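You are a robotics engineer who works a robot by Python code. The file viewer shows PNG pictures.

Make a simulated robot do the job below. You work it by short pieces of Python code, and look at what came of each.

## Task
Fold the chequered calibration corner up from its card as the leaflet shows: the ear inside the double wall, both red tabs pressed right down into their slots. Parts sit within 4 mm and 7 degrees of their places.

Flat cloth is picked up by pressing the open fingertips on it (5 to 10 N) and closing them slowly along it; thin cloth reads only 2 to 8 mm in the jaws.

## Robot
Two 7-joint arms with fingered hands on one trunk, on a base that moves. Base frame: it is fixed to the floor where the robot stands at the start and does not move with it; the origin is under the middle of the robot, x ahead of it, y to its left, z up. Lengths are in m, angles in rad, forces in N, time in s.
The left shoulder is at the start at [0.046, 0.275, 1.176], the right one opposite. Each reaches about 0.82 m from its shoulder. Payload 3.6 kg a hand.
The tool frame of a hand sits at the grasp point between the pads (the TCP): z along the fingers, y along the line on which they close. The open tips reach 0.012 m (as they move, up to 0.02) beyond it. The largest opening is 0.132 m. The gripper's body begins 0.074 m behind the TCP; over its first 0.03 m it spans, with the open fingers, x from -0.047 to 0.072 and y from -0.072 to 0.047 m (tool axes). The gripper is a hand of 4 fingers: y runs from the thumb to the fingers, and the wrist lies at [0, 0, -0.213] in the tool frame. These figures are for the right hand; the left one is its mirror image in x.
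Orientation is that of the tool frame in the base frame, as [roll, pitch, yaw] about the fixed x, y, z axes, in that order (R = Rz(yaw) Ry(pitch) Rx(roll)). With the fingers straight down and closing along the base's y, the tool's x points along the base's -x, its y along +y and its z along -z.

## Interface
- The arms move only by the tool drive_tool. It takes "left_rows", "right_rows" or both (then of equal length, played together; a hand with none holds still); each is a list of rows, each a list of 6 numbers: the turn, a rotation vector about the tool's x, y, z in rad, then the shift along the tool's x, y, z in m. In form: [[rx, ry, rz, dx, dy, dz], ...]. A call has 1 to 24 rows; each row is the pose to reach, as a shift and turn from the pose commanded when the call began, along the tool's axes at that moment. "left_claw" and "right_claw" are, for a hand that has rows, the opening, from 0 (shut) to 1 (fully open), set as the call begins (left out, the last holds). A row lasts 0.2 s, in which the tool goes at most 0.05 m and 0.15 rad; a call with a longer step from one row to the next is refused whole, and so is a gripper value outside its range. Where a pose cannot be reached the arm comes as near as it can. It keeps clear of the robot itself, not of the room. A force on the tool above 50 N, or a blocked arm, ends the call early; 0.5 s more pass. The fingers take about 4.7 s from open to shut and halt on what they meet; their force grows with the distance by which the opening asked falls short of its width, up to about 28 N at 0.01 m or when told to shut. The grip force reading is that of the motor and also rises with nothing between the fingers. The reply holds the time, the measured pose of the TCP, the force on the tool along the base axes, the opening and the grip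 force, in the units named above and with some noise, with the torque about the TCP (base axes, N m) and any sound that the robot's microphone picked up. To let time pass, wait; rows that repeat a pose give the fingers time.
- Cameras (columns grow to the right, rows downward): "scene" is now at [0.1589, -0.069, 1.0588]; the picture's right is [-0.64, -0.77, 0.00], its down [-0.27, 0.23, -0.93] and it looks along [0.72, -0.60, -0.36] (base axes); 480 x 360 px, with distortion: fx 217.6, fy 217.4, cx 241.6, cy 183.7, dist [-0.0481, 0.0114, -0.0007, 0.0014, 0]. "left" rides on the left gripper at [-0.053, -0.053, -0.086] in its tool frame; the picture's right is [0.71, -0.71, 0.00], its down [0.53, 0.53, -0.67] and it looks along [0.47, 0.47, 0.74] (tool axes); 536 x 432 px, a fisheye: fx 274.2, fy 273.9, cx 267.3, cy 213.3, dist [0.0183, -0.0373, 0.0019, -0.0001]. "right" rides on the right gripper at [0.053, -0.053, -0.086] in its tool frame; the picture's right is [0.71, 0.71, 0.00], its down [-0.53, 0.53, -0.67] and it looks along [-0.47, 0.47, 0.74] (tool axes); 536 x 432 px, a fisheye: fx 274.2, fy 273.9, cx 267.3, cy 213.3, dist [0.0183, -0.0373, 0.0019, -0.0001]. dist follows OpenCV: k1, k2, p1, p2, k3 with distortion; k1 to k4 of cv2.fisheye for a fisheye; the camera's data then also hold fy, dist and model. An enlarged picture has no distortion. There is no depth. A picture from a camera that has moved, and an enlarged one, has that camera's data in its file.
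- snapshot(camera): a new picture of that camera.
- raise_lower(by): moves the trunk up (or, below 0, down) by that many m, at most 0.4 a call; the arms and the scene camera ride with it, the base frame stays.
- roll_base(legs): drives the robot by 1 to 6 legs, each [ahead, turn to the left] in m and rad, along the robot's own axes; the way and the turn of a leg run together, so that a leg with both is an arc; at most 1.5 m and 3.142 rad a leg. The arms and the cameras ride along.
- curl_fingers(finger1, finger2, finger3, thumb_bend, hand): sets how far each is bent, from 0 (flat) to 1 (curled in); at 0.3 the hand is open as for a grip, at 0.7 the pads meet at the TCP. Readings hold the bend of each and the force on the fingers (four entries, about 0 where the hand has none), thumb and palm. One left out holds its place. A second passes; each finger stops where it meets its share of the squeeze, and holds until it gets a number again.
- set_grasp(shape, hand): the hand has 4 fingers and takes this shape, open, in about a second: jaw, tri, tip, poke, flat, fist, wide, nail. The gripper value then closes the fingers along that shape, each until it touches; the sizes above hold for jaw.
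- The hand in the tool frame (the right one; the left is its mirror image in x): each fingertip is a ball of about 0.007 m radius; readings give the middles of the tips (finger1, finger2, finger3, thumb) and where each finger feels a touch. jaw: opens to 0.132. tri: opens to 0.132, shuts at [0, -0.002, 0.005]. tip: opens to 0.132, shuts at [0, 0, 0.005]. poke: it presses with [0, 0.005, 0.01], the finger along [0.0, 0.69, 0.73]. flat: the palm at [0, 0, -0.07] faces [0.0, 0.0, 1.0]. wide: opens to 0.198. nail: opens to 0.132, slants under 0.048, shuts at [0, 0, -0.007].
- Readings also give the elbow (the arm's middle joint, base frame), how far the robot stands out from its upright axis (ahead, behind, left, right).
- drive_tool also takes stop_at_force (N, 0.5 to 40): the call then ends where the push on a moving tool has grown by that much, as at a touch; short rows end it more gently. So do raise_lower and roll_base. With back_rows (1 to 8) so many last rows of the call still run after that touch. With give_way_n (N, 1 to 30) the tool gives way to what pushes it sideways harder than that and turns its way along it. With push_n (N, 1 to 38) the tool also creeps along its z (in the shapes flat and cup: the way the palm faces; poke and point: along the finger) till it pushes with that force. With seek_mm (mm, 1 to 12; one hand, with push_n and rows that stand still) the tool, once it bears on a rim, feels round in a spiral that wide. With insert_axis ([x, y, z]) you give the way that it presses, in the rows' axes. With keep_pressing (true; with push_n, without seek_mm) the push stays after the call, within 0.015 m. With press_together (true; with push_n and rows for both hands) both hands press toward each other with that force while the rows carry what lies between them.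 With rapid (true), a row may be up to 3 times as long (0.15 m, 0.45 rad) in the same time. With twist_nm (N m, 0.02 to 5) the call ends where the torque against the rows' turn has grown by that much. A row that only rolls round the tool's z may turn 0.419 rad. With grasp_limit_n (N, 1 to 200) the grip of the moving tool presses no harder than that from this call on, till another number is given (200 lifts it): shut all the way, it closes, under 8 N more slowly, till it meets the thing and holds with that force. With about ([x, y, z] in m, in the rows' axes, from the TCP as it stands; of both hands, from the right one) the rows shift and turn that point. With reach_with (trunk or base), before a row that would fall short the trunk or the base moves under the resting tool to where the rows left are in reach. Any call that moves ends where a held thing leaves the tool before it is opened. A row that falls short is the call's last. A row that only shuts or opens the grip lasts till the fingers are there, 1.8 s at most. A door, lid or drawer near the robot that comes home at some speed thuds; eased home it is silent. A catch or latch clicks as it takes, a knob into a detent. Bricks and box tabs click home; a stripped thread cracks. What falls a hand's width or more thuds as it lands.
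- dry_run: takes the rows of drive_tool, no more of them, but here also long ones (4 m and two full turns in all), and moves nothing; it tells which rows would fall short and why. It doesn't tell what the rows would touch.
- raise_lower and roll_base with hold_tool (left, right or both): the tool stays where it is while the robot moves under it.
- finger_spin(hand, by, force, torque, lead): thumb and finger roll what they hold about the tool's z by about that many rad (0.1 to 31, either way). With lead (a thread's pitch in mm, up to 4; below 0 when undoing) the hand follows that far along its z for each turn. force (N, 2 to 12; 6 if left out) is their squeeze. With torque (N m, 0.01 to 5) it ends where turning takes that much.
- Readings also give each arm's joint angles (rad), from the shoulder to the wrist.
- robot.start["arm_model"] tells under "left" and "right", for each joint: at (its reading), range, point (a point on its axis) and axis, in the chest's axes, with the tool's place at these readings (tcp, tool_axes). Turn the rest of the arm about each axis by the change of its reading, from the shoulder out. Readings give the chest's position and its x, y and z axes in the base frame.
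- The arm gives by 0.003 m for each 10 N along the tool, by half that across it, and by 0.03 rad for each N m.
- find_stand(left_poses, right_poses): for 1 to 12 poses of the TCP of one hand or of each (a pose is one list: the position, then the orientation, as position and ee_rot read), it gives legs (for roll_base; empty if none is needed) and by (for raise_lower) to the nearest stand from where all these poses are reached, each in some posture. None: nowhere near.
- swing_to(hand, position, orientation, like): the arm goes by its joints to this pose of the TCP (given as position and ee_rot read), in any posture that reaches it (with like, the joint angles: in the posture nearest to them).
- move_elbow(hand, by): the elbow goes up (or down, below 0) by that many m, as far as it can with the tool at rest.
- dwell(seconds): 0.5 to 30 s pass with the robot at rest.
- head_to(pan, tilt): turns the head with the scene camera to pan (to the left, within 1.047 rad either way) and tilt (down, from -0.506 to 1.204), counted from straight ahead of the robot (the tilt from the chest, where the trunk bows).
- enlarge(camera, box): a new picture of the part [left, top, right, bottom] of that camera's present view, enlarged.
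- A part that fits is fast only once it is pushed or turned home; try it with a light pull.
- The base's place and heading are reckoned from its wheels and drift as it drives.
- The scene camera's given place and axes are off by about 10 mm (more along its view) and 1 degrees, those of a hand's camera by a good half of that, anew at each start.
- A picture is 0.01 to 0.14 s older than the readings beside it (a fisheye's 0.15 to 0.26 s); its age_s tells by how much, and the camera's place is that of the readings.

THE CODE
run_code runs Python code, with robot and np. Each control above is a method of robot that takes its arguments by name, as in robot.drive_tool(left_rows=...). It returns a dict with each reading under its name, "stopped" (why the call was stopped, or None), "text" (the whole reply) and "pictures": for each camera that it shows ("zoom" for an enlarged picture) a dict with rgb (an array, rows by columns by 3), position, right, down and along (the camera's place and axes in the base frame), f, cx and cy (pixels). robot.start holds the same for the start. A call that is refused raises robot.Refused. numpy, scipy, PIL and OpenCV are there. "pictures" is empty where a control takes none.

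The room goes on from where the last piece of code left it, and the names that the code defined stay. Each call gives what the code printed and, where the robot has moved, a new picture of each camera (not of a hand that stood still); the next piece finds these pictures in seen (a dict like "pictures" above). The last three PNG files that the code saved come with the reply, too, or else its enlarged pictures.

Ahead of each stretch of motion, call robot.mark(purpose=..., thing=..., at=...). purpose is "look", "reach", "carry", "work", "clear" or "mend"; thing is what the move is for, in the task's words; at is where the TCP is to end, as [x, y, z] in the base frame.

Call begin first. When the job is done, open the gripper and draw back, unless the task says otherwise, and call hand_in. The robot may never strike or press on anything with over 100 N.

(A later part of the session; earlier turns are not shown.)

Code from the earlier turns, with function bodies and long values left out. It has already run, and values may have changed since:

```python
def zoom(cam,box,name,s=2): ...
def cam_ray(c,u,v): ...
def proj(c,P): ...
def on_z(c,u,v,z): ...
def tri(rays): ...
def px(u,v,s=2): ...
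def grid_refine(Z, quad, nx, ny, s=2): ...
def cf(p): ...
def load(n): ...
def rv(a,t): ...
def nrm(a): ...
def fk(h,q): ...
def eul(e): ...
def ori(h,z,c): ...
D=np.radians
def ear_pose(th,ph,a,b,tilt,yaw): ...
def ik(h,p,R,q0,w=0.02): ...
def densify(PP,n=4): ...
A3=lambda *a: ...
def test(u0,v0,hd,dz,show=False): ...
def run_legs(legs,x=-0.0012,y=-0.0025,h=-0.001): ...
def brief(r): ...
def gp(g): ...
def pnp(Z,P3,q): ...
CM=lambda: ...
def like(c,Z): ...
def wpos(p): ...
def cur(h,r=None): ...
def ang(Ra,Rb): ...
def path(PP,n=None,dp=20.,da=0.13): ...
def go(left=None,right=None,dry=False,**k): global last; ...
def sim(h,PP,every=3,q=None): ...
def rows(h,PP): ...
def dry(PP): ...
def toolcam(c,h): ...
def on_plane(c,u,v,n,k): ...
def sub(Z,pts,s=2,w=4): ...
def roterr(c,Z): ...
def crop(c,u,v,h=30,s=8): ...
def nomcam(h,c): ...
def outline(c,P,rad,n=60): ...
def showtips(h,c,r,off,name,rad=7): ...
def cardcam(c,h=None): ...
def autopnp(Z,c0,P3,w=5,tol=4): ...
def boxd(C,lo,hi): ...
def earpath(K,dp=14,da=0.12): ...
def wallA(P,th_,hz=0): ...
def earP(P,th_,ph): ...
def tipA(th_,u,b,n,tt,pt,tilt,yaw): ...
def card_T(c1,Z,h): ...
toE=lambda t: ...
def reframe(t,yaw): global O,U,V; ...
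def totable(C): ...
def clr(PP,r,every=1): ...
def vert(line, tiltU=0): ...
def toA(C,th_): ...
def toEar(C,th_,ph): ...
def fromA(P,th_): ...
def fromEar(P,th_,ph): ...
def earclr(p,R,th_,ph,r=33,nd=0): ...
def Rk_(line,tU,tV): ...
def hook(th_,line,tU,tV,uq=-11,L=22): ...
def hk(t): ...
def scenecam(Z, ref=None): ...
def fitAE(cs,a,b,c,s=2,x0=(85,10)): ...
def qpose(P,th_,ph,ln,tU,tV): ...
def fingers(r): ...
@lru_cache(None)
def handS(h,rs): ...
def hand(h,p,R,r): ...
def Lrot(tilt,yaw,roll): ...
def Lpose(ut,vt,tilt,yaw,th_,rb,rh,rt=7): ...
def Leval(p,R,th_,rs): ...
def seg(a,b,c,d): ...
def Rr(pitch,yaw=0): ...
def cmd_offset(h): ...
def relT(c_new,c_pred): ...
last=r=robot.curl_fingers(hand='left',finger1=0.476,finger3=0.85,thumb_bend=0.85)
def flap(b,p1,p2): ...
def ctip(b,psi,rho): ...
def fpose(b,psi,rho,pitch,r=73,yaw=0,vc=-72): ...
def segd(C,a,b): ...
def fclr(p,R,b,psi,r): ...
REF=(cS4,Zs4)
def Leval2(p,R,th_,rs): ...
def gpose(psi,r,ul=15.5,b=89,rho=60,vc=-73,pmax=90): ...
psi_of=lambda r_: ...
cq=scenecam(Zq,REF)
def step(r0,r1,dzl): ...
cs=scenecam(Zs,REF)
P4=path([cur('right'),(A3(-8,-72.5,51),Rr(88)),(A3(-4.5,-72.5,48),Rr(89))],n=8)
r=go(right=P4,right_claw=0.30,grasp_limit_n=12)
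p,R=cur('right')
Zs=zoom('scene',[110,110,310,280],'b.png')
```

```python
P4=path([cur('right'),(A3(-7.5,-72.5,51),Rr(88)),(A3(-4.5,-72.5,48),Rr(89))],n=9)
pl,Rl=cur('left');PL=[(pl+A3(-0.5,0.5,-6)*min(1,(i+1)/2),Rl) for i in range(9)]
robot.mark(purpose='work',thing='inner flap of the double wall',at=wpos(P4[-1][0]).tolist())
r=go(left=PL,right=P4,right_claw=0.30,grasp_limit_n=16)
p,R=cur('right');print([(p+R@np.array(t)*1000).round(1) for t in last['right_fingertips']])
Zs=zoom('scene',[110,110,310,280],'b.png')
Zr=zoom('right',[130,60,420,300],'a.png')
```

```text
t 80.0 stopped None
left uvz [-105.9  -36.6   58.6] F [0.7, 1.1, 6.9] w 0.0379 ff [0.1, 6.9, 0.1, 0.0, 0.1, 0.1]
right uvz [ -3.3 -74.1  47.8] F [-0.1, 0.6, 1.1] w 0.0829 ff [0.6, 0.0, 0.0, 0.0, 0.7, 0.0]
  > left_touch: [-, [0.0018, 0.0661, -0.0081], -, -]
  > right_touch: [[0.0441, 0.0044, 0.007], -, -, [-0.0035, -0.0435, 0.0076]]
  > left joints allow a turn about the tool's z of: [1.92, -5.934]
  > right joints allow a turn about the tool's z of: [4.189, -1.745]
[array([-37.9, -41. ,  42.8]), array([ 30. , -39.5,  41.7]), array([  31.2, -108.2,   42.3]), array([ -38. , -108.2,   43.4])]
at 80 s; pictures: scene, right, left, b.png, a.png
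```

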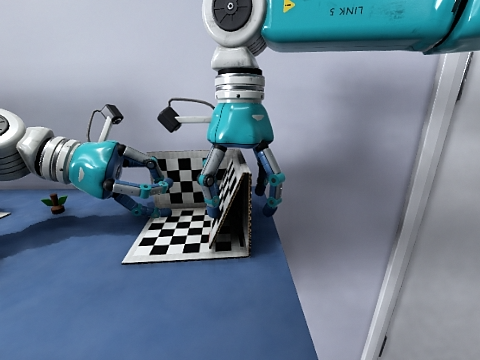

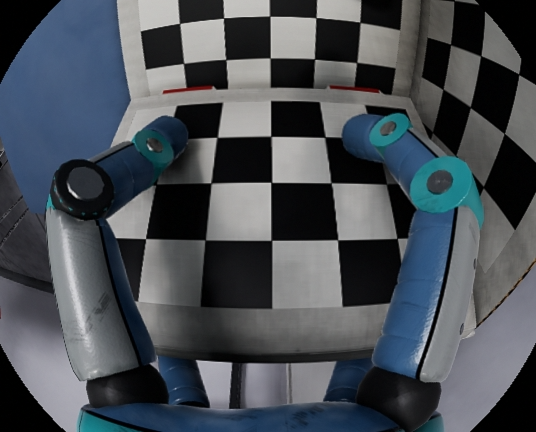

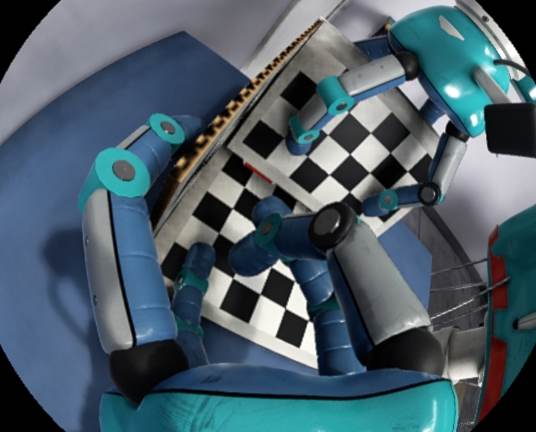

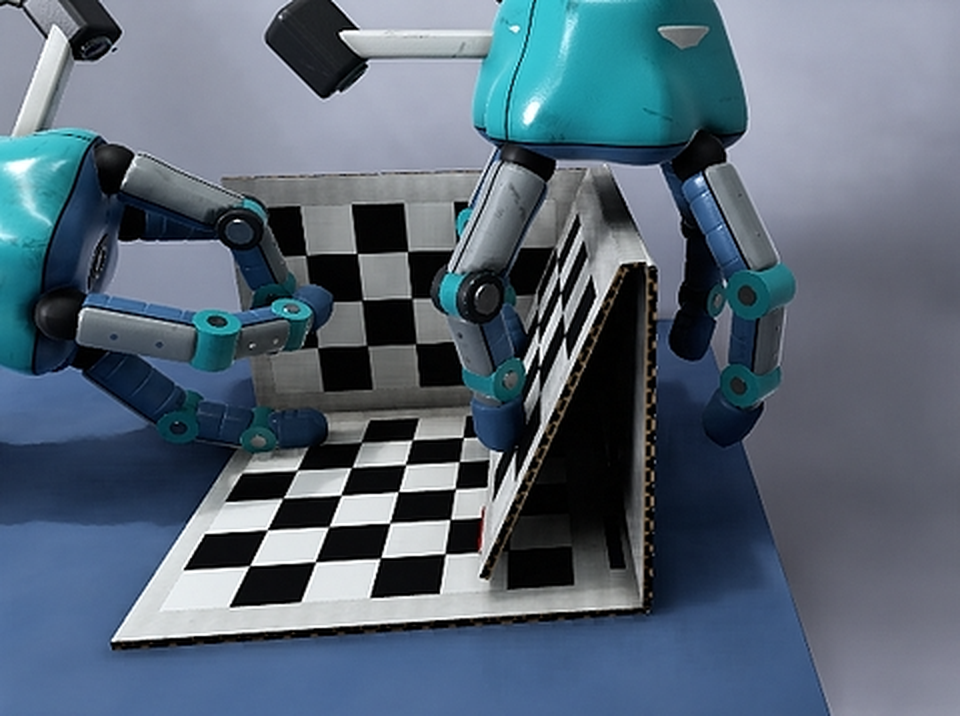

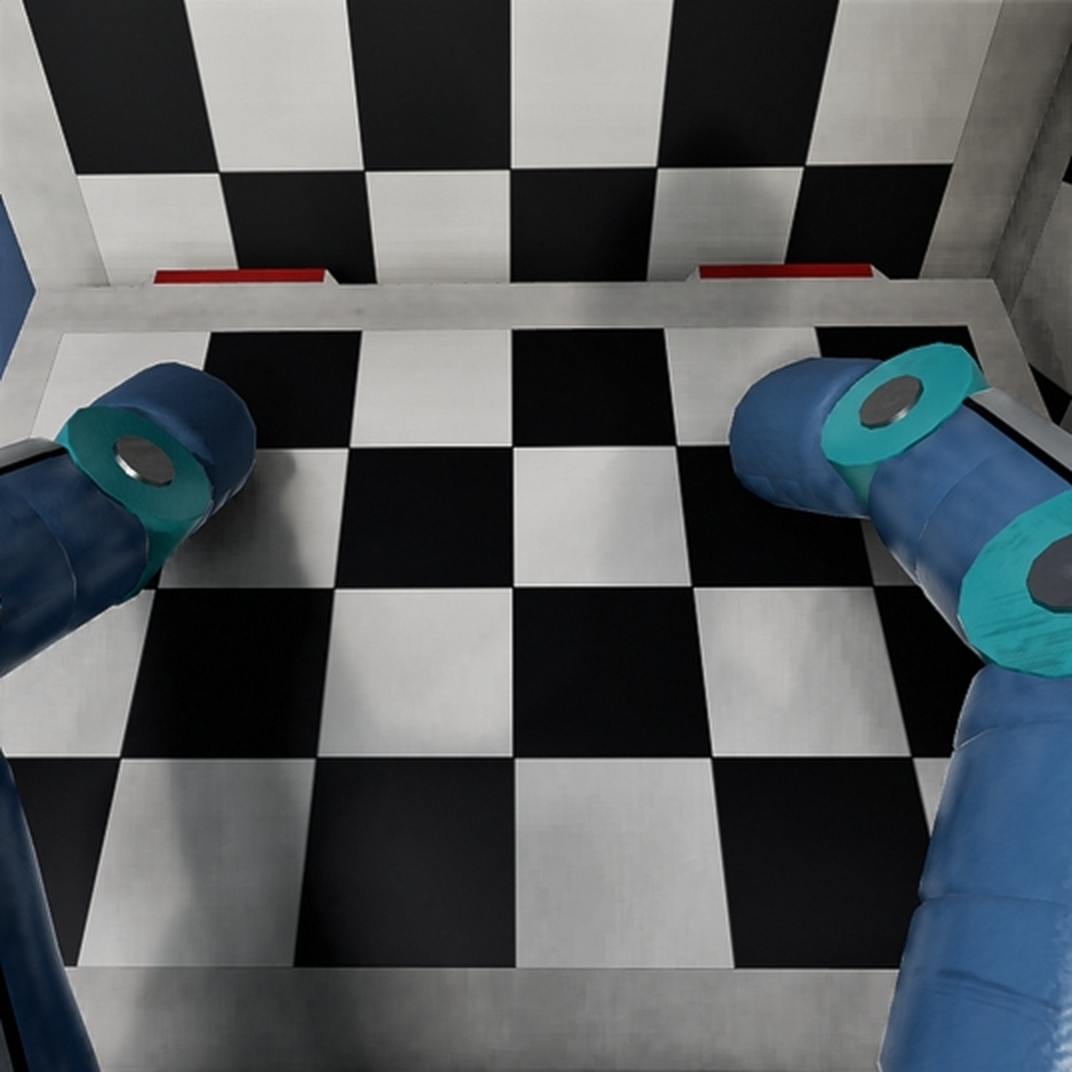

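```python
robot.mark(purpose='work',thing='red tabs into their slots',at=wpos(cur('right')[0]).tolist())
last=r=robot.curl_fingers(hand='right',finger1=0.685,thumb_bend=0.685,finger2=0.615,finger3=0.615);brief(r);print(r['right_bend'])
p,R=cur('right');print([(p+R@np.array(t)*1000).round(1) for t in last['right_fingertips']])
Zs=zoom('scene',[110,110,310,280],'b.png')
Zr=zoom('right',[130,60,420,300],'a.png')
```

```text
t 81.3 stopped None
left uvz [-105.5  -36.3   58.5] F [0.4, -0.4, 5.5] w 0.0378 ff [0.4, 6.6, 0.0, 0.0, 0.0, 0.0]
right uvz [ -3.7 -73.9  47.6] F [0.4, 2.1, -0.1] w 0.0395 ff [0.1, 0.1, 0.1, 0.1, 1.1, 0.0]
  > left_mean force: [0.17, 0.37, 6.95]
  > left_touch: [[-0.0387, -0.0015, 0.0046], [0.0007, 0.0648, -0.0083], -, -]
  > right_mean force: [-0.21, 1.06, 0.15]
  > right_touch: [-, -, -, [-0.0035, -0.0322, 0.0076]]
[0.5, 0.59, 0.59, 0.53]
[array([-31.6, -45.9,  41.6]), array([ 13.6, -56.6,  41.5]), array([ 14.2, -91.2,  41.8]), array([-29.5, -99.8,  42.2])]
at 81 s; pictures: scene, right, b.png, a.png
```

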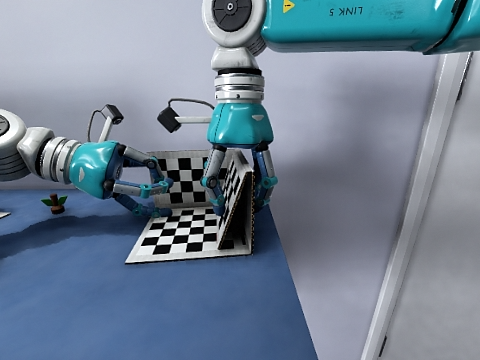

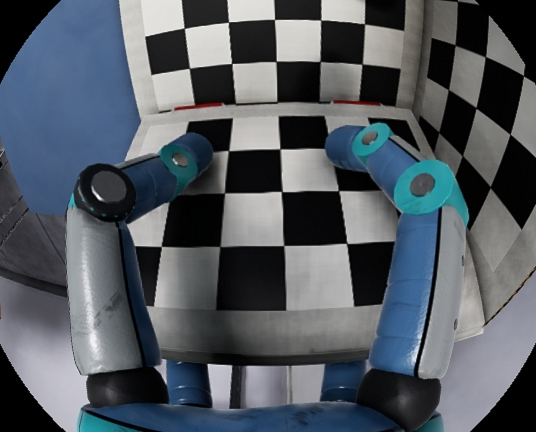

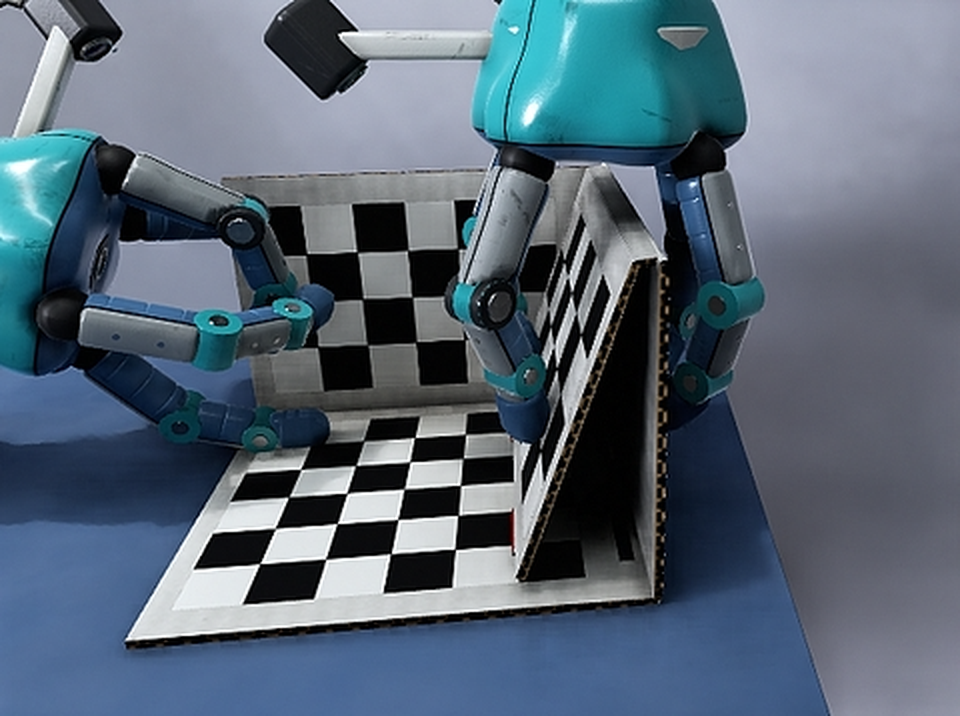

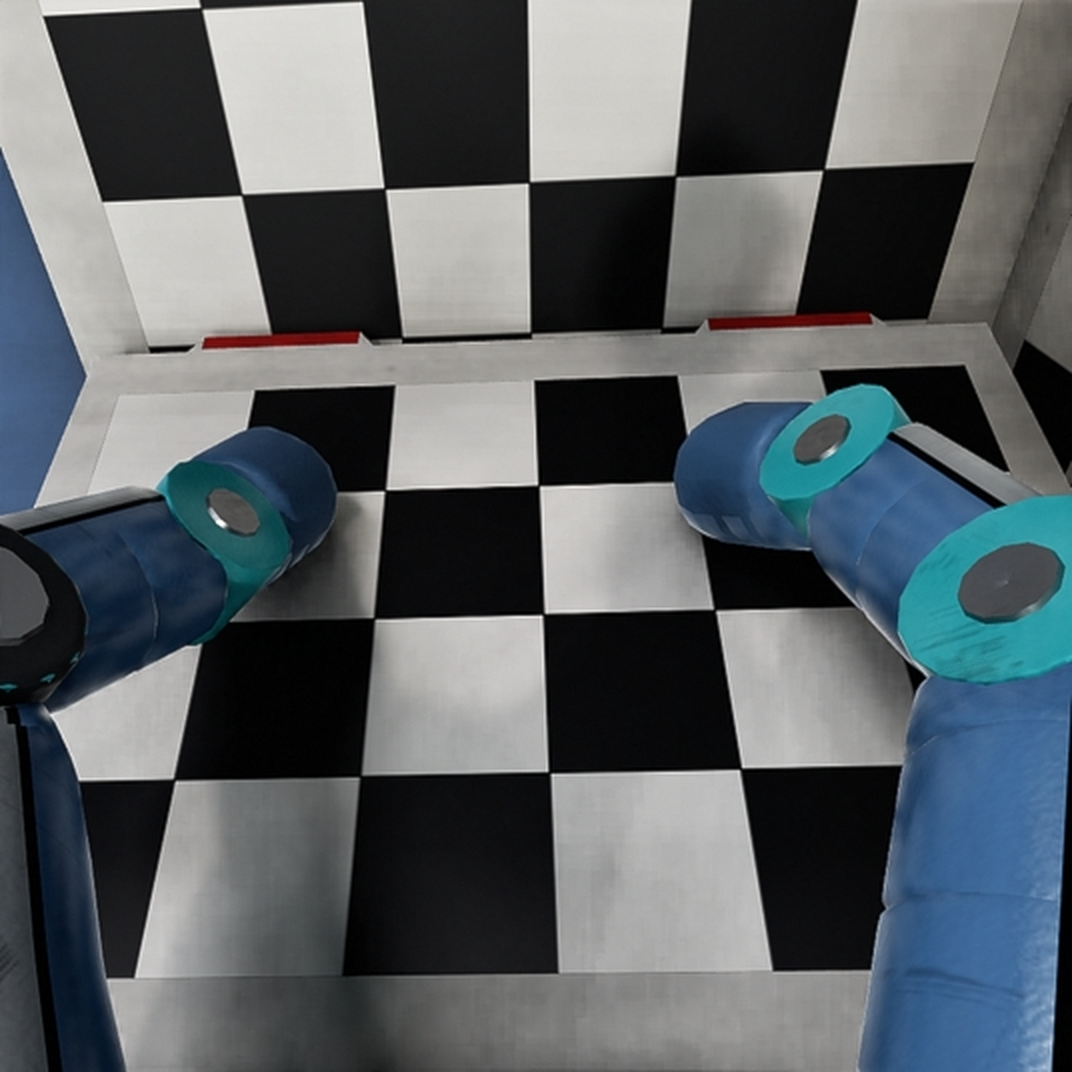

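```python
def show():
    global Zs,Zr
    p,R=cur('right');print(last['right_bend'],[(p+R@np.array(t)*1000).round(1) for t in last['right_fingertips']])
    Zs=zoom('scene',[110,110,310,280],'b.png');Zr=zoom('right',[130,60,420,300],'a.png')
last=r=robot.dwell(seconds=1.5);brief(r);show()
```

```text
t 82.8 stopped None
left uvz [-105.5  -36.3   58.6] F [0.2, 0.3, 6.1] w 0.0381 ff [0.3, 6.4, 0.0, 0.0, 0.0, 0.0]
right uvz [ -3.2 -73.8  47.3] F [0.2, -1.3, 0.1] w 0.0394 ff [0.1, 0.1, 1.3, 0.0, 1.1, 0.1]
  > left_mean force: [0.2, 0.16, 6.48]
  > left_touch: [-, [0.0015, 0.0651, -0.009], -, -]
  > right_mean force: [-0.82, 0.4, 0.09]
  > right_touch: [-, -, [-0.0178, -0.0051, 0.0031], [-0.0042, -0.0328, 0.0082]]
[0.5, 0.61, 0.61, 0.53] [array([-31.2, -45.8,  41.3]), array([ 12. , -58.3,  41.9]), array([ 12.5, -88.4,  43.7]), array([-29. , -99.6,  41.7])]
at 83 s; pictures: scene, b.png, a.png
```

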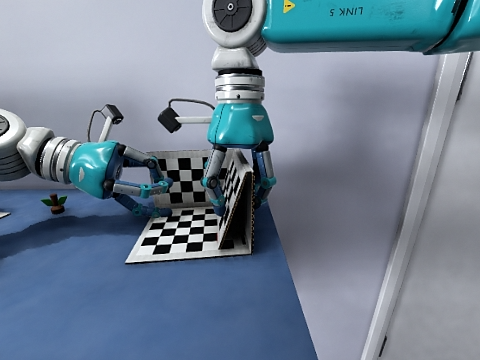

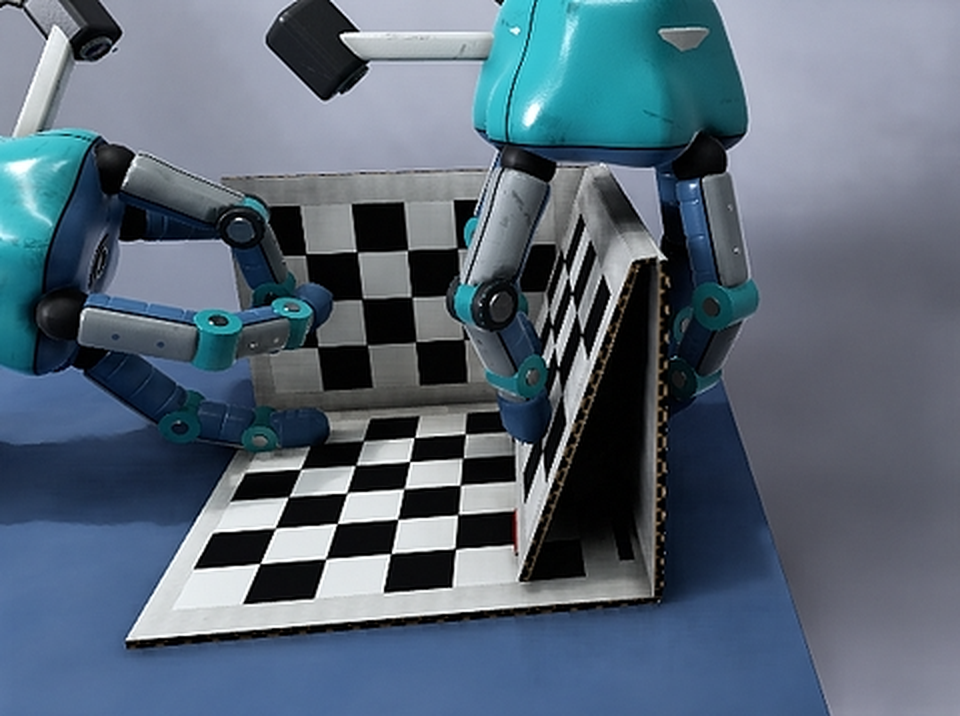

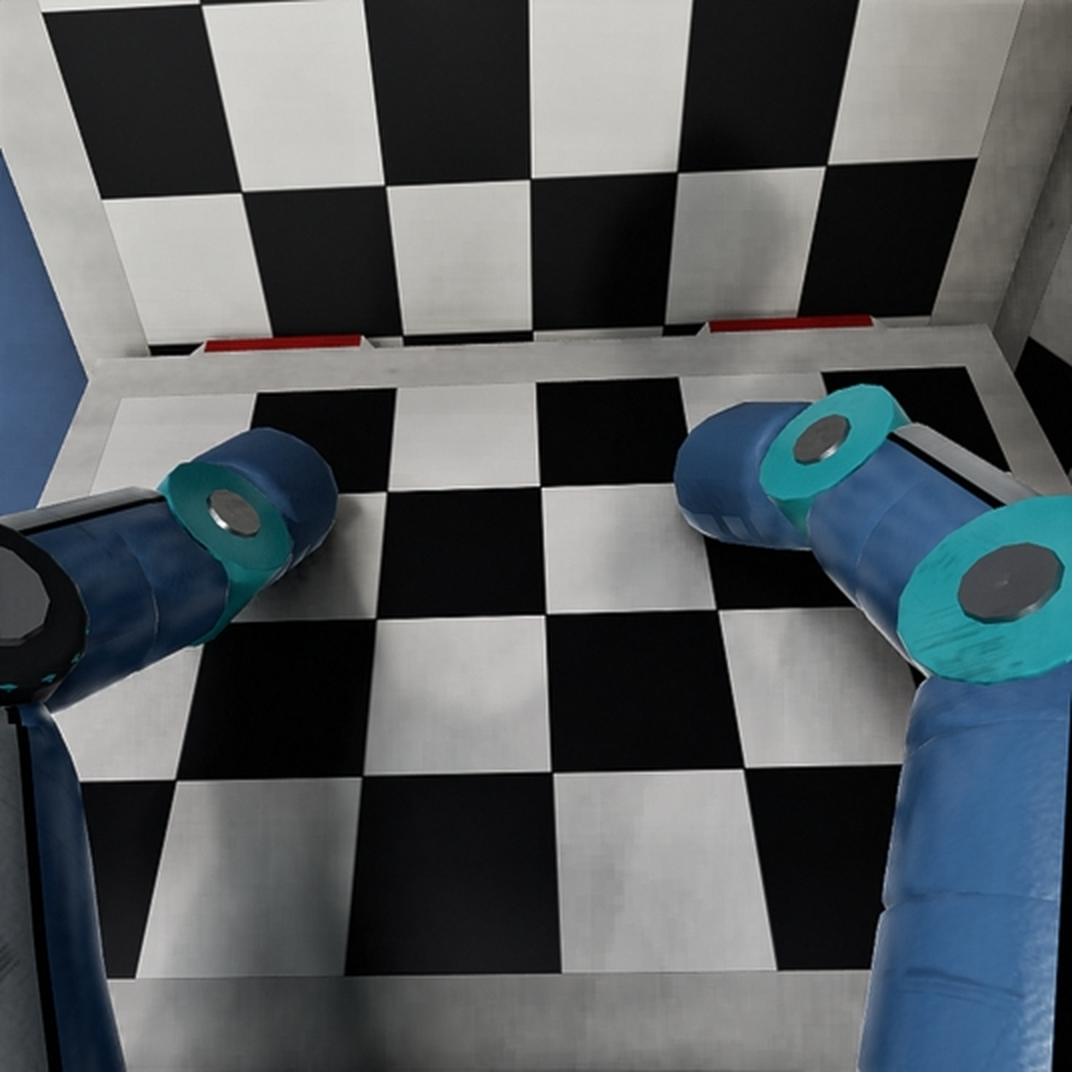

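```python
last=r=robot.curl_fingers(hand='right',finger1=0.69,thumb_bend=0.69);brief(r);show()
```

```text
t 84.2 stopped None
left uvz [-105.5  -36.2   58.5] F [1.0, -1.0, 7.0] w 0.0369 ff [1.2, 6.5, 0.0, 0.1, 0.0, 0.0]
right uvz [ -3.6 -73.7  48.2] F [1.3, 0.7, 2.4] w 0.0294 ff [1.8, 0.4, 1.1, 0.0, 0.9, 0.1]
  > left_mean force: [0.44, -0.02, 6.46]
  > left_touch: [[-0.039, -0.0016, 0.0054], [0.0016, 0.0646, -0.0084], -, -]
  > right_mean force: [-0.04, 0.1, 1.53]
  > right_touch: [[0.0292, 0.0045, 0.0112], [0.0039, 0.0171, 0.0062], [-0.0187, -0.0037, 0.0058], [-0.0036, -0.0271, 0.0104]]
[0.53, 0.61, 0.6, 0.59] [array([-26.2, -51. ,  38.8]), array([ 11.6, -58.2,  42.8]), array([ 11.7, -89.4,  41.6]), array([-25.2, -95.6,  40.7])]
at 84 s; pictures: scene, right, b.png, a.png
```

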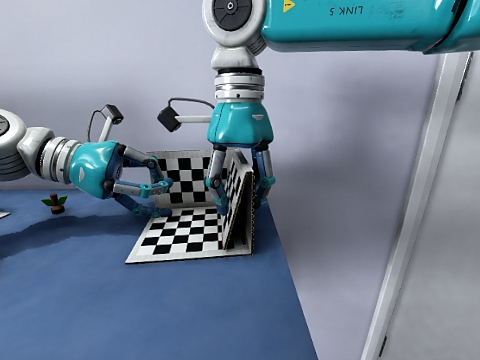

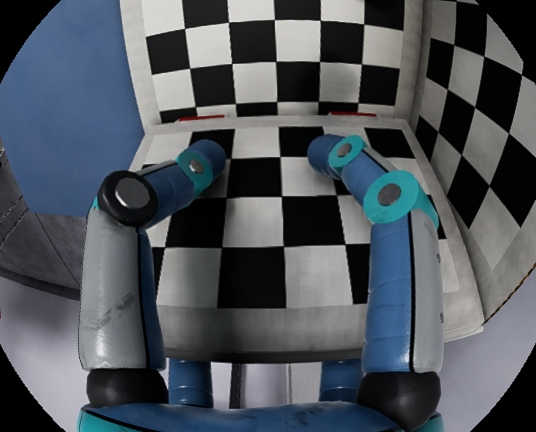

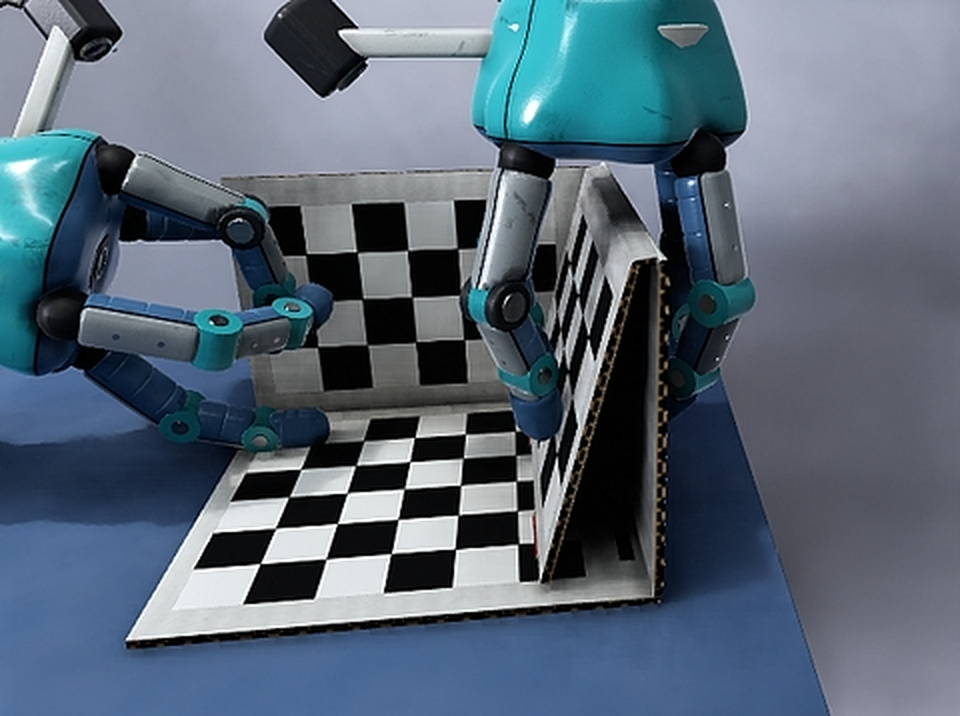

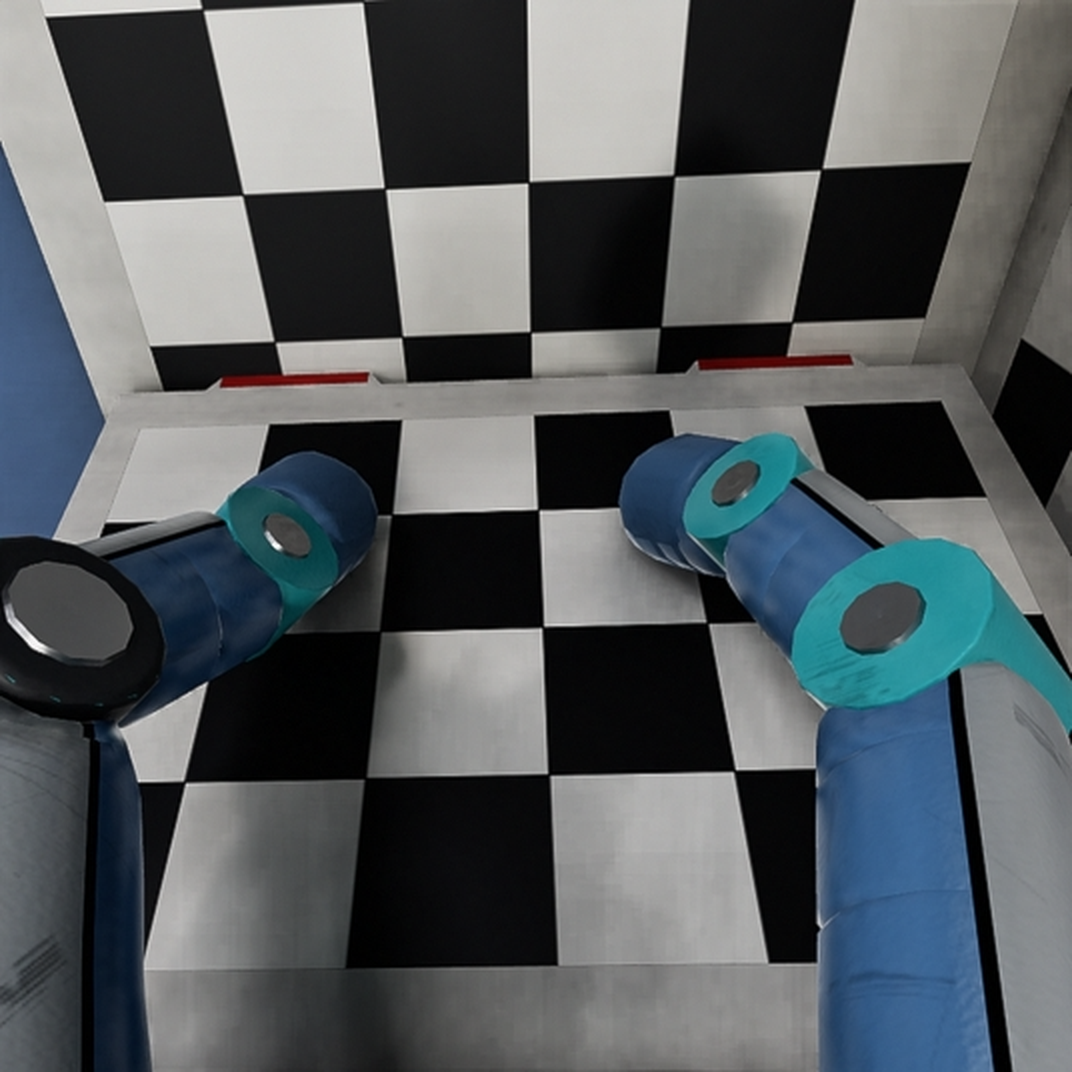

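```python
last=r=robot.curl_fingers(hand='right',finger1=0.70,thumb_bend=0.70);brief(r);print(r['right_bend'])
last=r=robot.dwell(seconds=1.0);brief(r);show()
```

```text
t 85.2 stopped None
left uvz [-105.2  -36.7   57.3] F [0.7, -1.0, 6.5] w 0.0372 ff [1.0, 6.3, 0.0, 0.0, 0.1, 0.0]
right uvz [ -4.5 -74.8  48.4] F [0.0, 1.0, 4.2] w 0.0266 ff [2.8, 1.6, 3.5, 0.0, 4.6, 0.1]
  > left_mean force: [0.54, -0.34, 6.24]
  > left_touch: [[-0.0384, -0.0013, 0.0046], [0.0009, 0.0645, -0.0081], -, -]
  > right_mean force: [0.71, 2.13, 2.23]
  > right_touch: [[0.0267, 0.0027, 0.0115], [0.004, 0.0177, 0.0052], [-0.0187, -0.0034, 0.0067], [-0.0025, -0.025, 0.0115]]
[0.54, 0.61, 0.6, 0.63]
t 86.2 stopped None
left uvz [-105.2  -36.7   57.3] F [-0.4, -1.0, 6.5] w 0.0377 ff [0.9, 6.2, 0.0, 0.0, 0.1, 0.0]
right uvz [ -4.5 -74.8  48.4] F [0.8, 2.4, 2.9] w 0.0266 ff [2.9, 1.6, 3.6, 0.0, 4.6, 0.0]
  > left_mean force: [0.15, -0.72, 6.17]
  > left_touch: [[-0.0391, -0.0009, 0.0047], [0.0013, 0.0651, -0.0097], -, -]
  > right_mean force: [1.14, 1.88, 3.13]
  > right_touch: [[0.0274, 0.0024, 0.0106], [0.0039, 0.0184, 0.0051], [-0.0187, -0.0039, 0.007], [-0.0033, -0.025, 0.012]]
[0.54, 0.61, 0.6, 0.63] [array([-25.4, -53.3,  39.8]), array([ 10.7, -59.3,  42.9]), array([ 11.1, -90.5,  40.9]), array([-24.6, -94.5,  37.5])]
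at 86 s; pictures: scene, right, b.png, a.png
```

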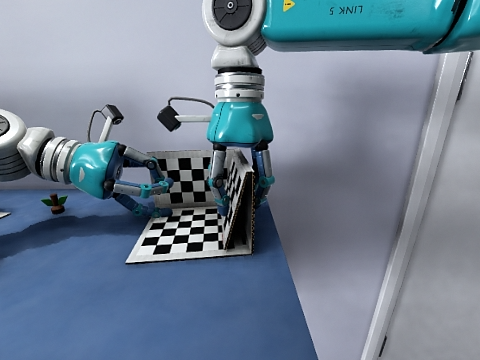

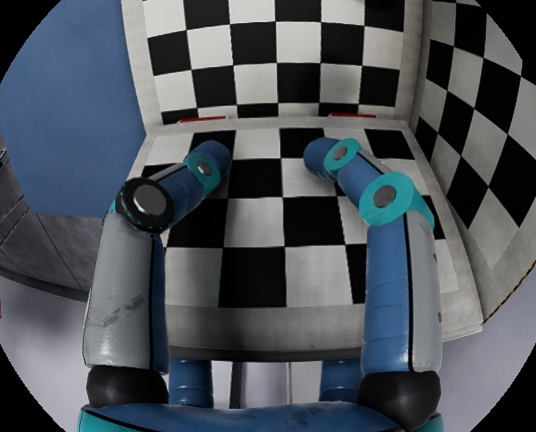

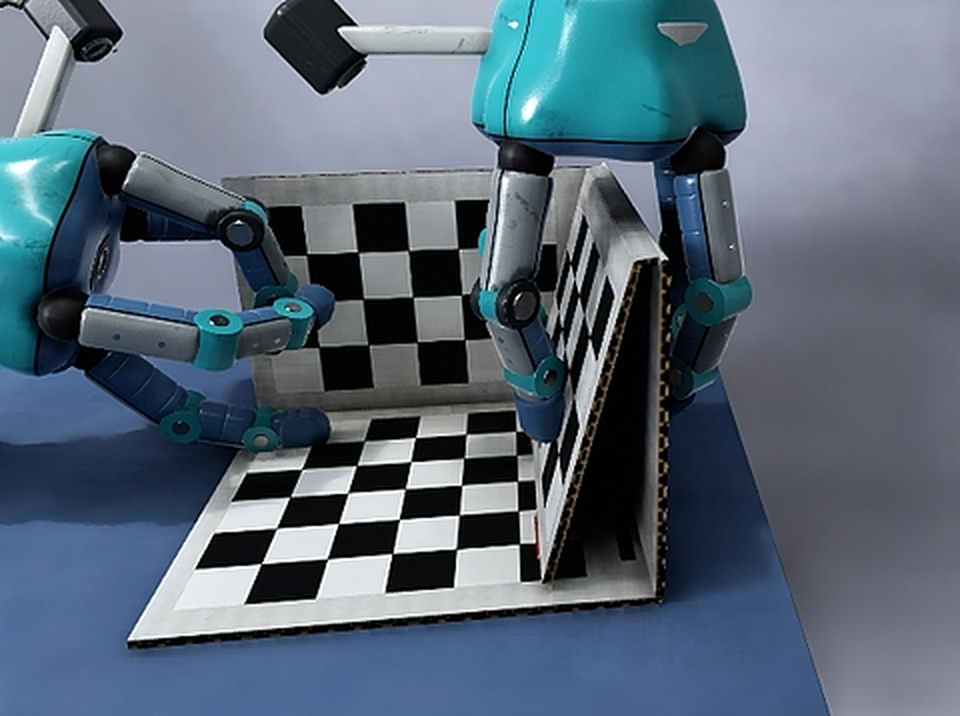

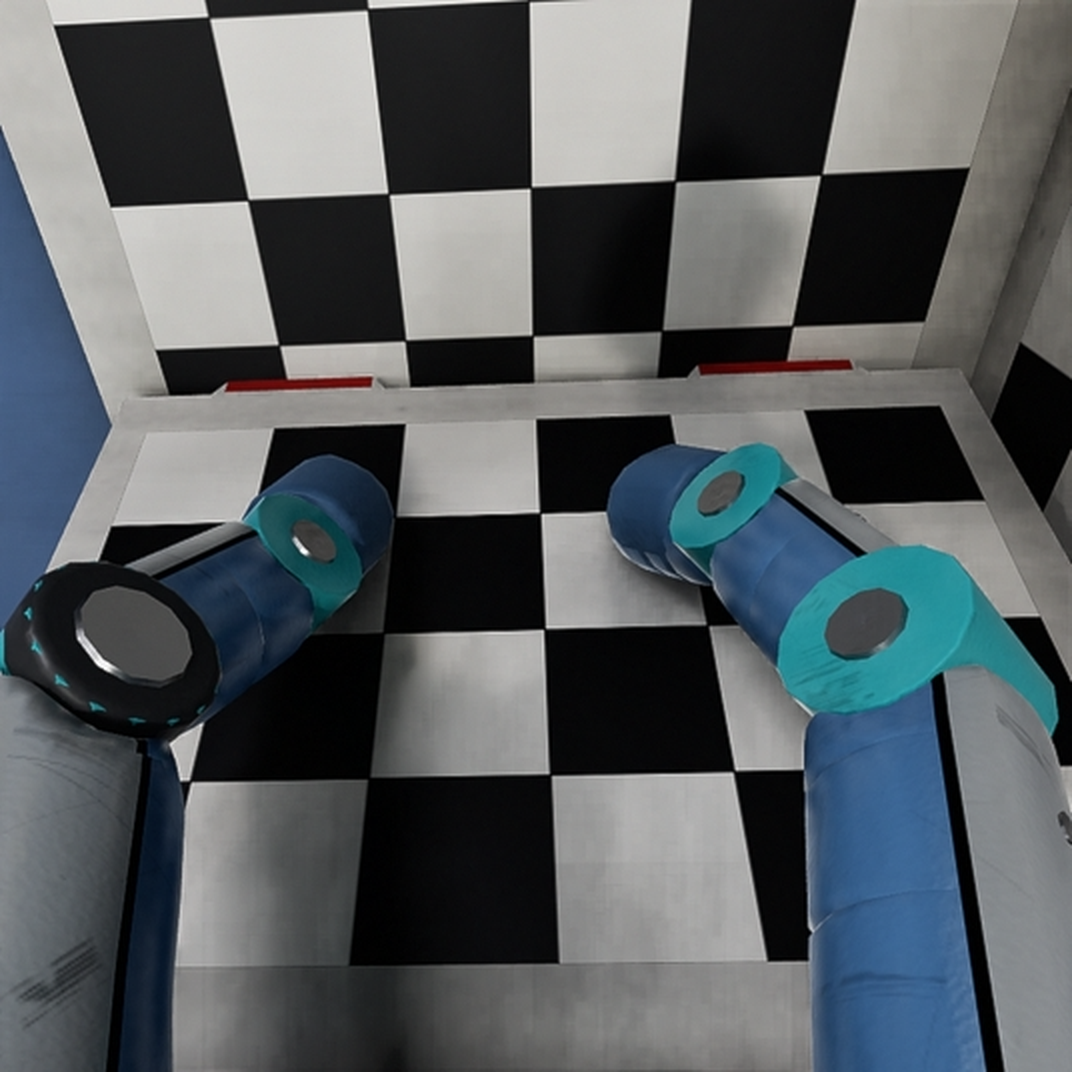

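```python
p,R=cur('right');piv=A3(11,-75,42)
P5=[(piv+rv([0,1,0],D(a))@(p-piv)+A3(0.5,0,-0.8)*a/10,rv([0,1,0],D(a))@R) for a in(2.5,5,7.5,10)]
robot.mark(purpose='work',thing='red tabs into their slots',at=wpos(P5[-1][0]).tolist())
r=go(right=P5,grasp_limit_n=28)
last=r=robot.curl_fingers(hand='right',finger1=0.70,thumb_bend=0.70);brief(r);show()
```

```text
t 87.5 stopped None
left uvz [-104.8  -36.7   57.2] F [1.2, -0.6, 6.2] w 0.0377 ff [1.1, 6.2, 0.0, 0.1, 0.0, 0.1]
right uvz [ -1.7 -73.5  48.1] F [-0.6, 1.8, 0.5] w 0.0257 ff [1.9, 0.6, 2.2, 0.0, 2.0, 0.0]
  > left_touch: [[-0.0393, -0.0012, 0.0048], [0.0013, 0.0647, -0.0077], -, -]
  > right_touch: [[0.0256, 0.0043, 0.0103], [0.0037, 0.0177, 0.0068], [-0.0192, -0.0041, 0.0074], [-0.004, -0.0242, 0.0108]]
  > right joints allow a turn about the tool's z of: [4.363, -1.745]
t 88.5 stopped None
left uvz [-104.8  -36.8   57.3] F [0.9, -1.4, 5.7] w 0.0377 ff [1.1, 6.1, 0.0, 0.0, 0.0, 0.0]
right uvz [ -2.2 -73.8  49.8] F [-1.5, 1.1, 1.0] w 0.0186 ff [2.7, 2.4, 8.4, 0.0, 9.7, 0.0]
  > left_mean force: [0.19, -0.8, 5.99]
  > left_touch: [[-0.0388, 0.0002, 0.0053], [0.0017, 0.0654, -0.008], -, -]
  > right_mean force: [-0.11, 2.35, 1.27]
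  > right_touch: [[0.0219, 0.0046, 0.0086], [0.003, 0.0181, 0.0058], [-0.0206, -0.0044, 0.0097], [-0.0035, -0.0183, 0.0108]]
[0.57, 0.61, 0.6, 0.67] [array([-20.9, -55.4,  44.3]), array([ 11.3, -58.5,  42.3]), array([ 13.5, -90. ,  39.9]), array([-19.6, -89.3,  42.9])]
at 89 s; pictures: scene, right, b.png, a.png
```

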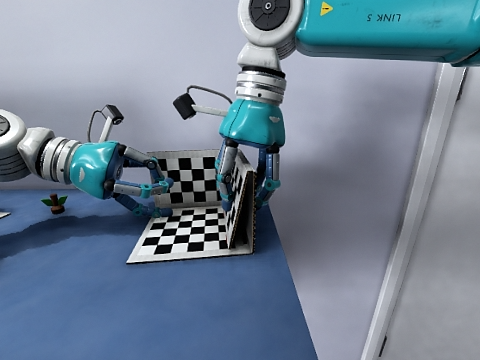

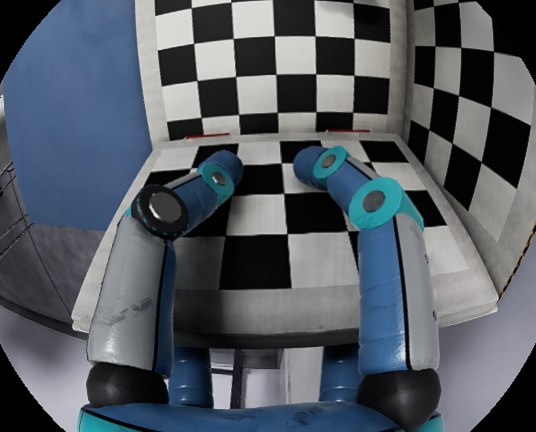

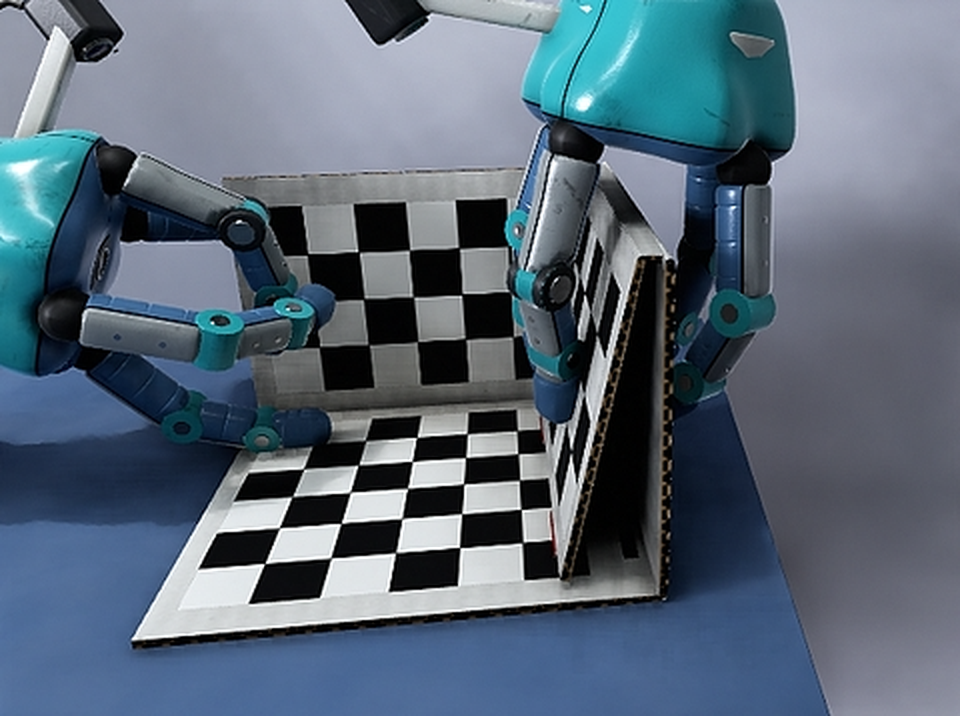

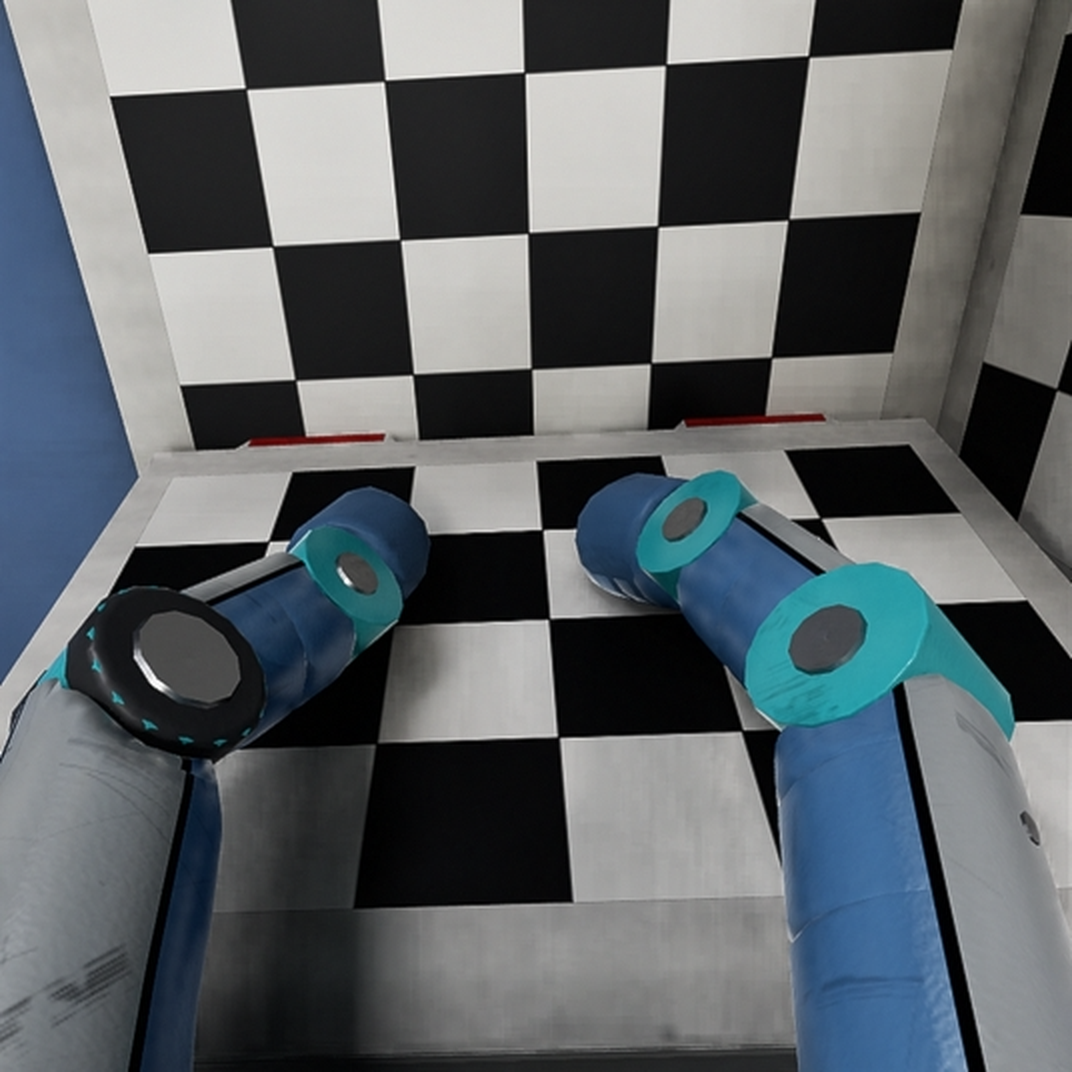

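```python
p,R=cur('right');piv=A3(12,-75,41)
P5=[(piv+rv([0,1,0],D(a))@(p-piv)+A3(0.3,0,-0.8)*a/6,rv([0,1,0],D(a))@R) for a in(2,4,6)]
robot.mark(purpose='work',thing='red tabs into their slots',at=wpos(P5[-1][0]).tolist())
r=go(right=P5);print(r['right_bend'])
last=r=robot.curl_fingers(hand='right',finger1=0.75,thumb_bend=0.75);brief(r);show()
```

```text
t 90.3 stopped None
left uvz [-105.   -35.8   56.2] F [0.3, -1.9, 6.3] w 0.0373 ff [1.0, 5.9, 0.0, 0.0, 0.0, 0.1]
right uvz [ -1.2 -73.9  50.3] F [0.3, 0.7, 0.1] w 0.0137 ff [2.4, 0.4, 9.5, 0.1, 7.7, 0.1]
  > left_touch: [[-0.0382, -0.0015, 0.0052], [0.0013, 0.0649, -0.0086], -, -]
  > right_touch: [[0.0196, 0.0036, 0.0083], [0.0042, 0.0184, 0.009], [-0.0225, -0.0035, 0.0111], [-0.0037, -0.0157, 0.0091]]
  > right joints allow a turn about the tool's z of: [4.189, -1.745]
[0.6, 0.6, 0.6, 0.67]
t 91.2 stopped None
left uvz [-105.   -35.8   56.2] F [-0.1, -1.3, 6.2] w 0.0374 ff [1.1, 5.6, 0.0, 0.0, 0.0, 0.0]
right uvz [ -0.9 -73.7  50. ] F [-0.4, 0.6, 1.2] w 0.0 ff [0.9, 2.2, 8.4, 0.1, 10.2, 0.0]
  > left_mean force: [0.43, -1.28, 6.11]
  > left_touch: [[-0.0397, -0.0013, 0.0053], [0.0009, 0.0653, -0.0083], -, -]
  > right_mean force: [-0.24, 0.8, 0.9]
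  > right_touch: [[0.0057, 0.0021, 0.0042], [0.0039, 0.0177, 0.0096], [-0.0218, -0.0042, 0.0113], [-0.0016, -0.0036, 0.0036]]
[0.67, 0.62, 0.6, 0.69] [array([ -9.5, -66.8,  46.1]), array([ 11.5, -58.9,  40.8]), array([ 13.7, -90.2,  39.6]), array([ -6.5, -79.2,  46.2])]
at 91 s; pictures: scene, right, b.png, a.png
```

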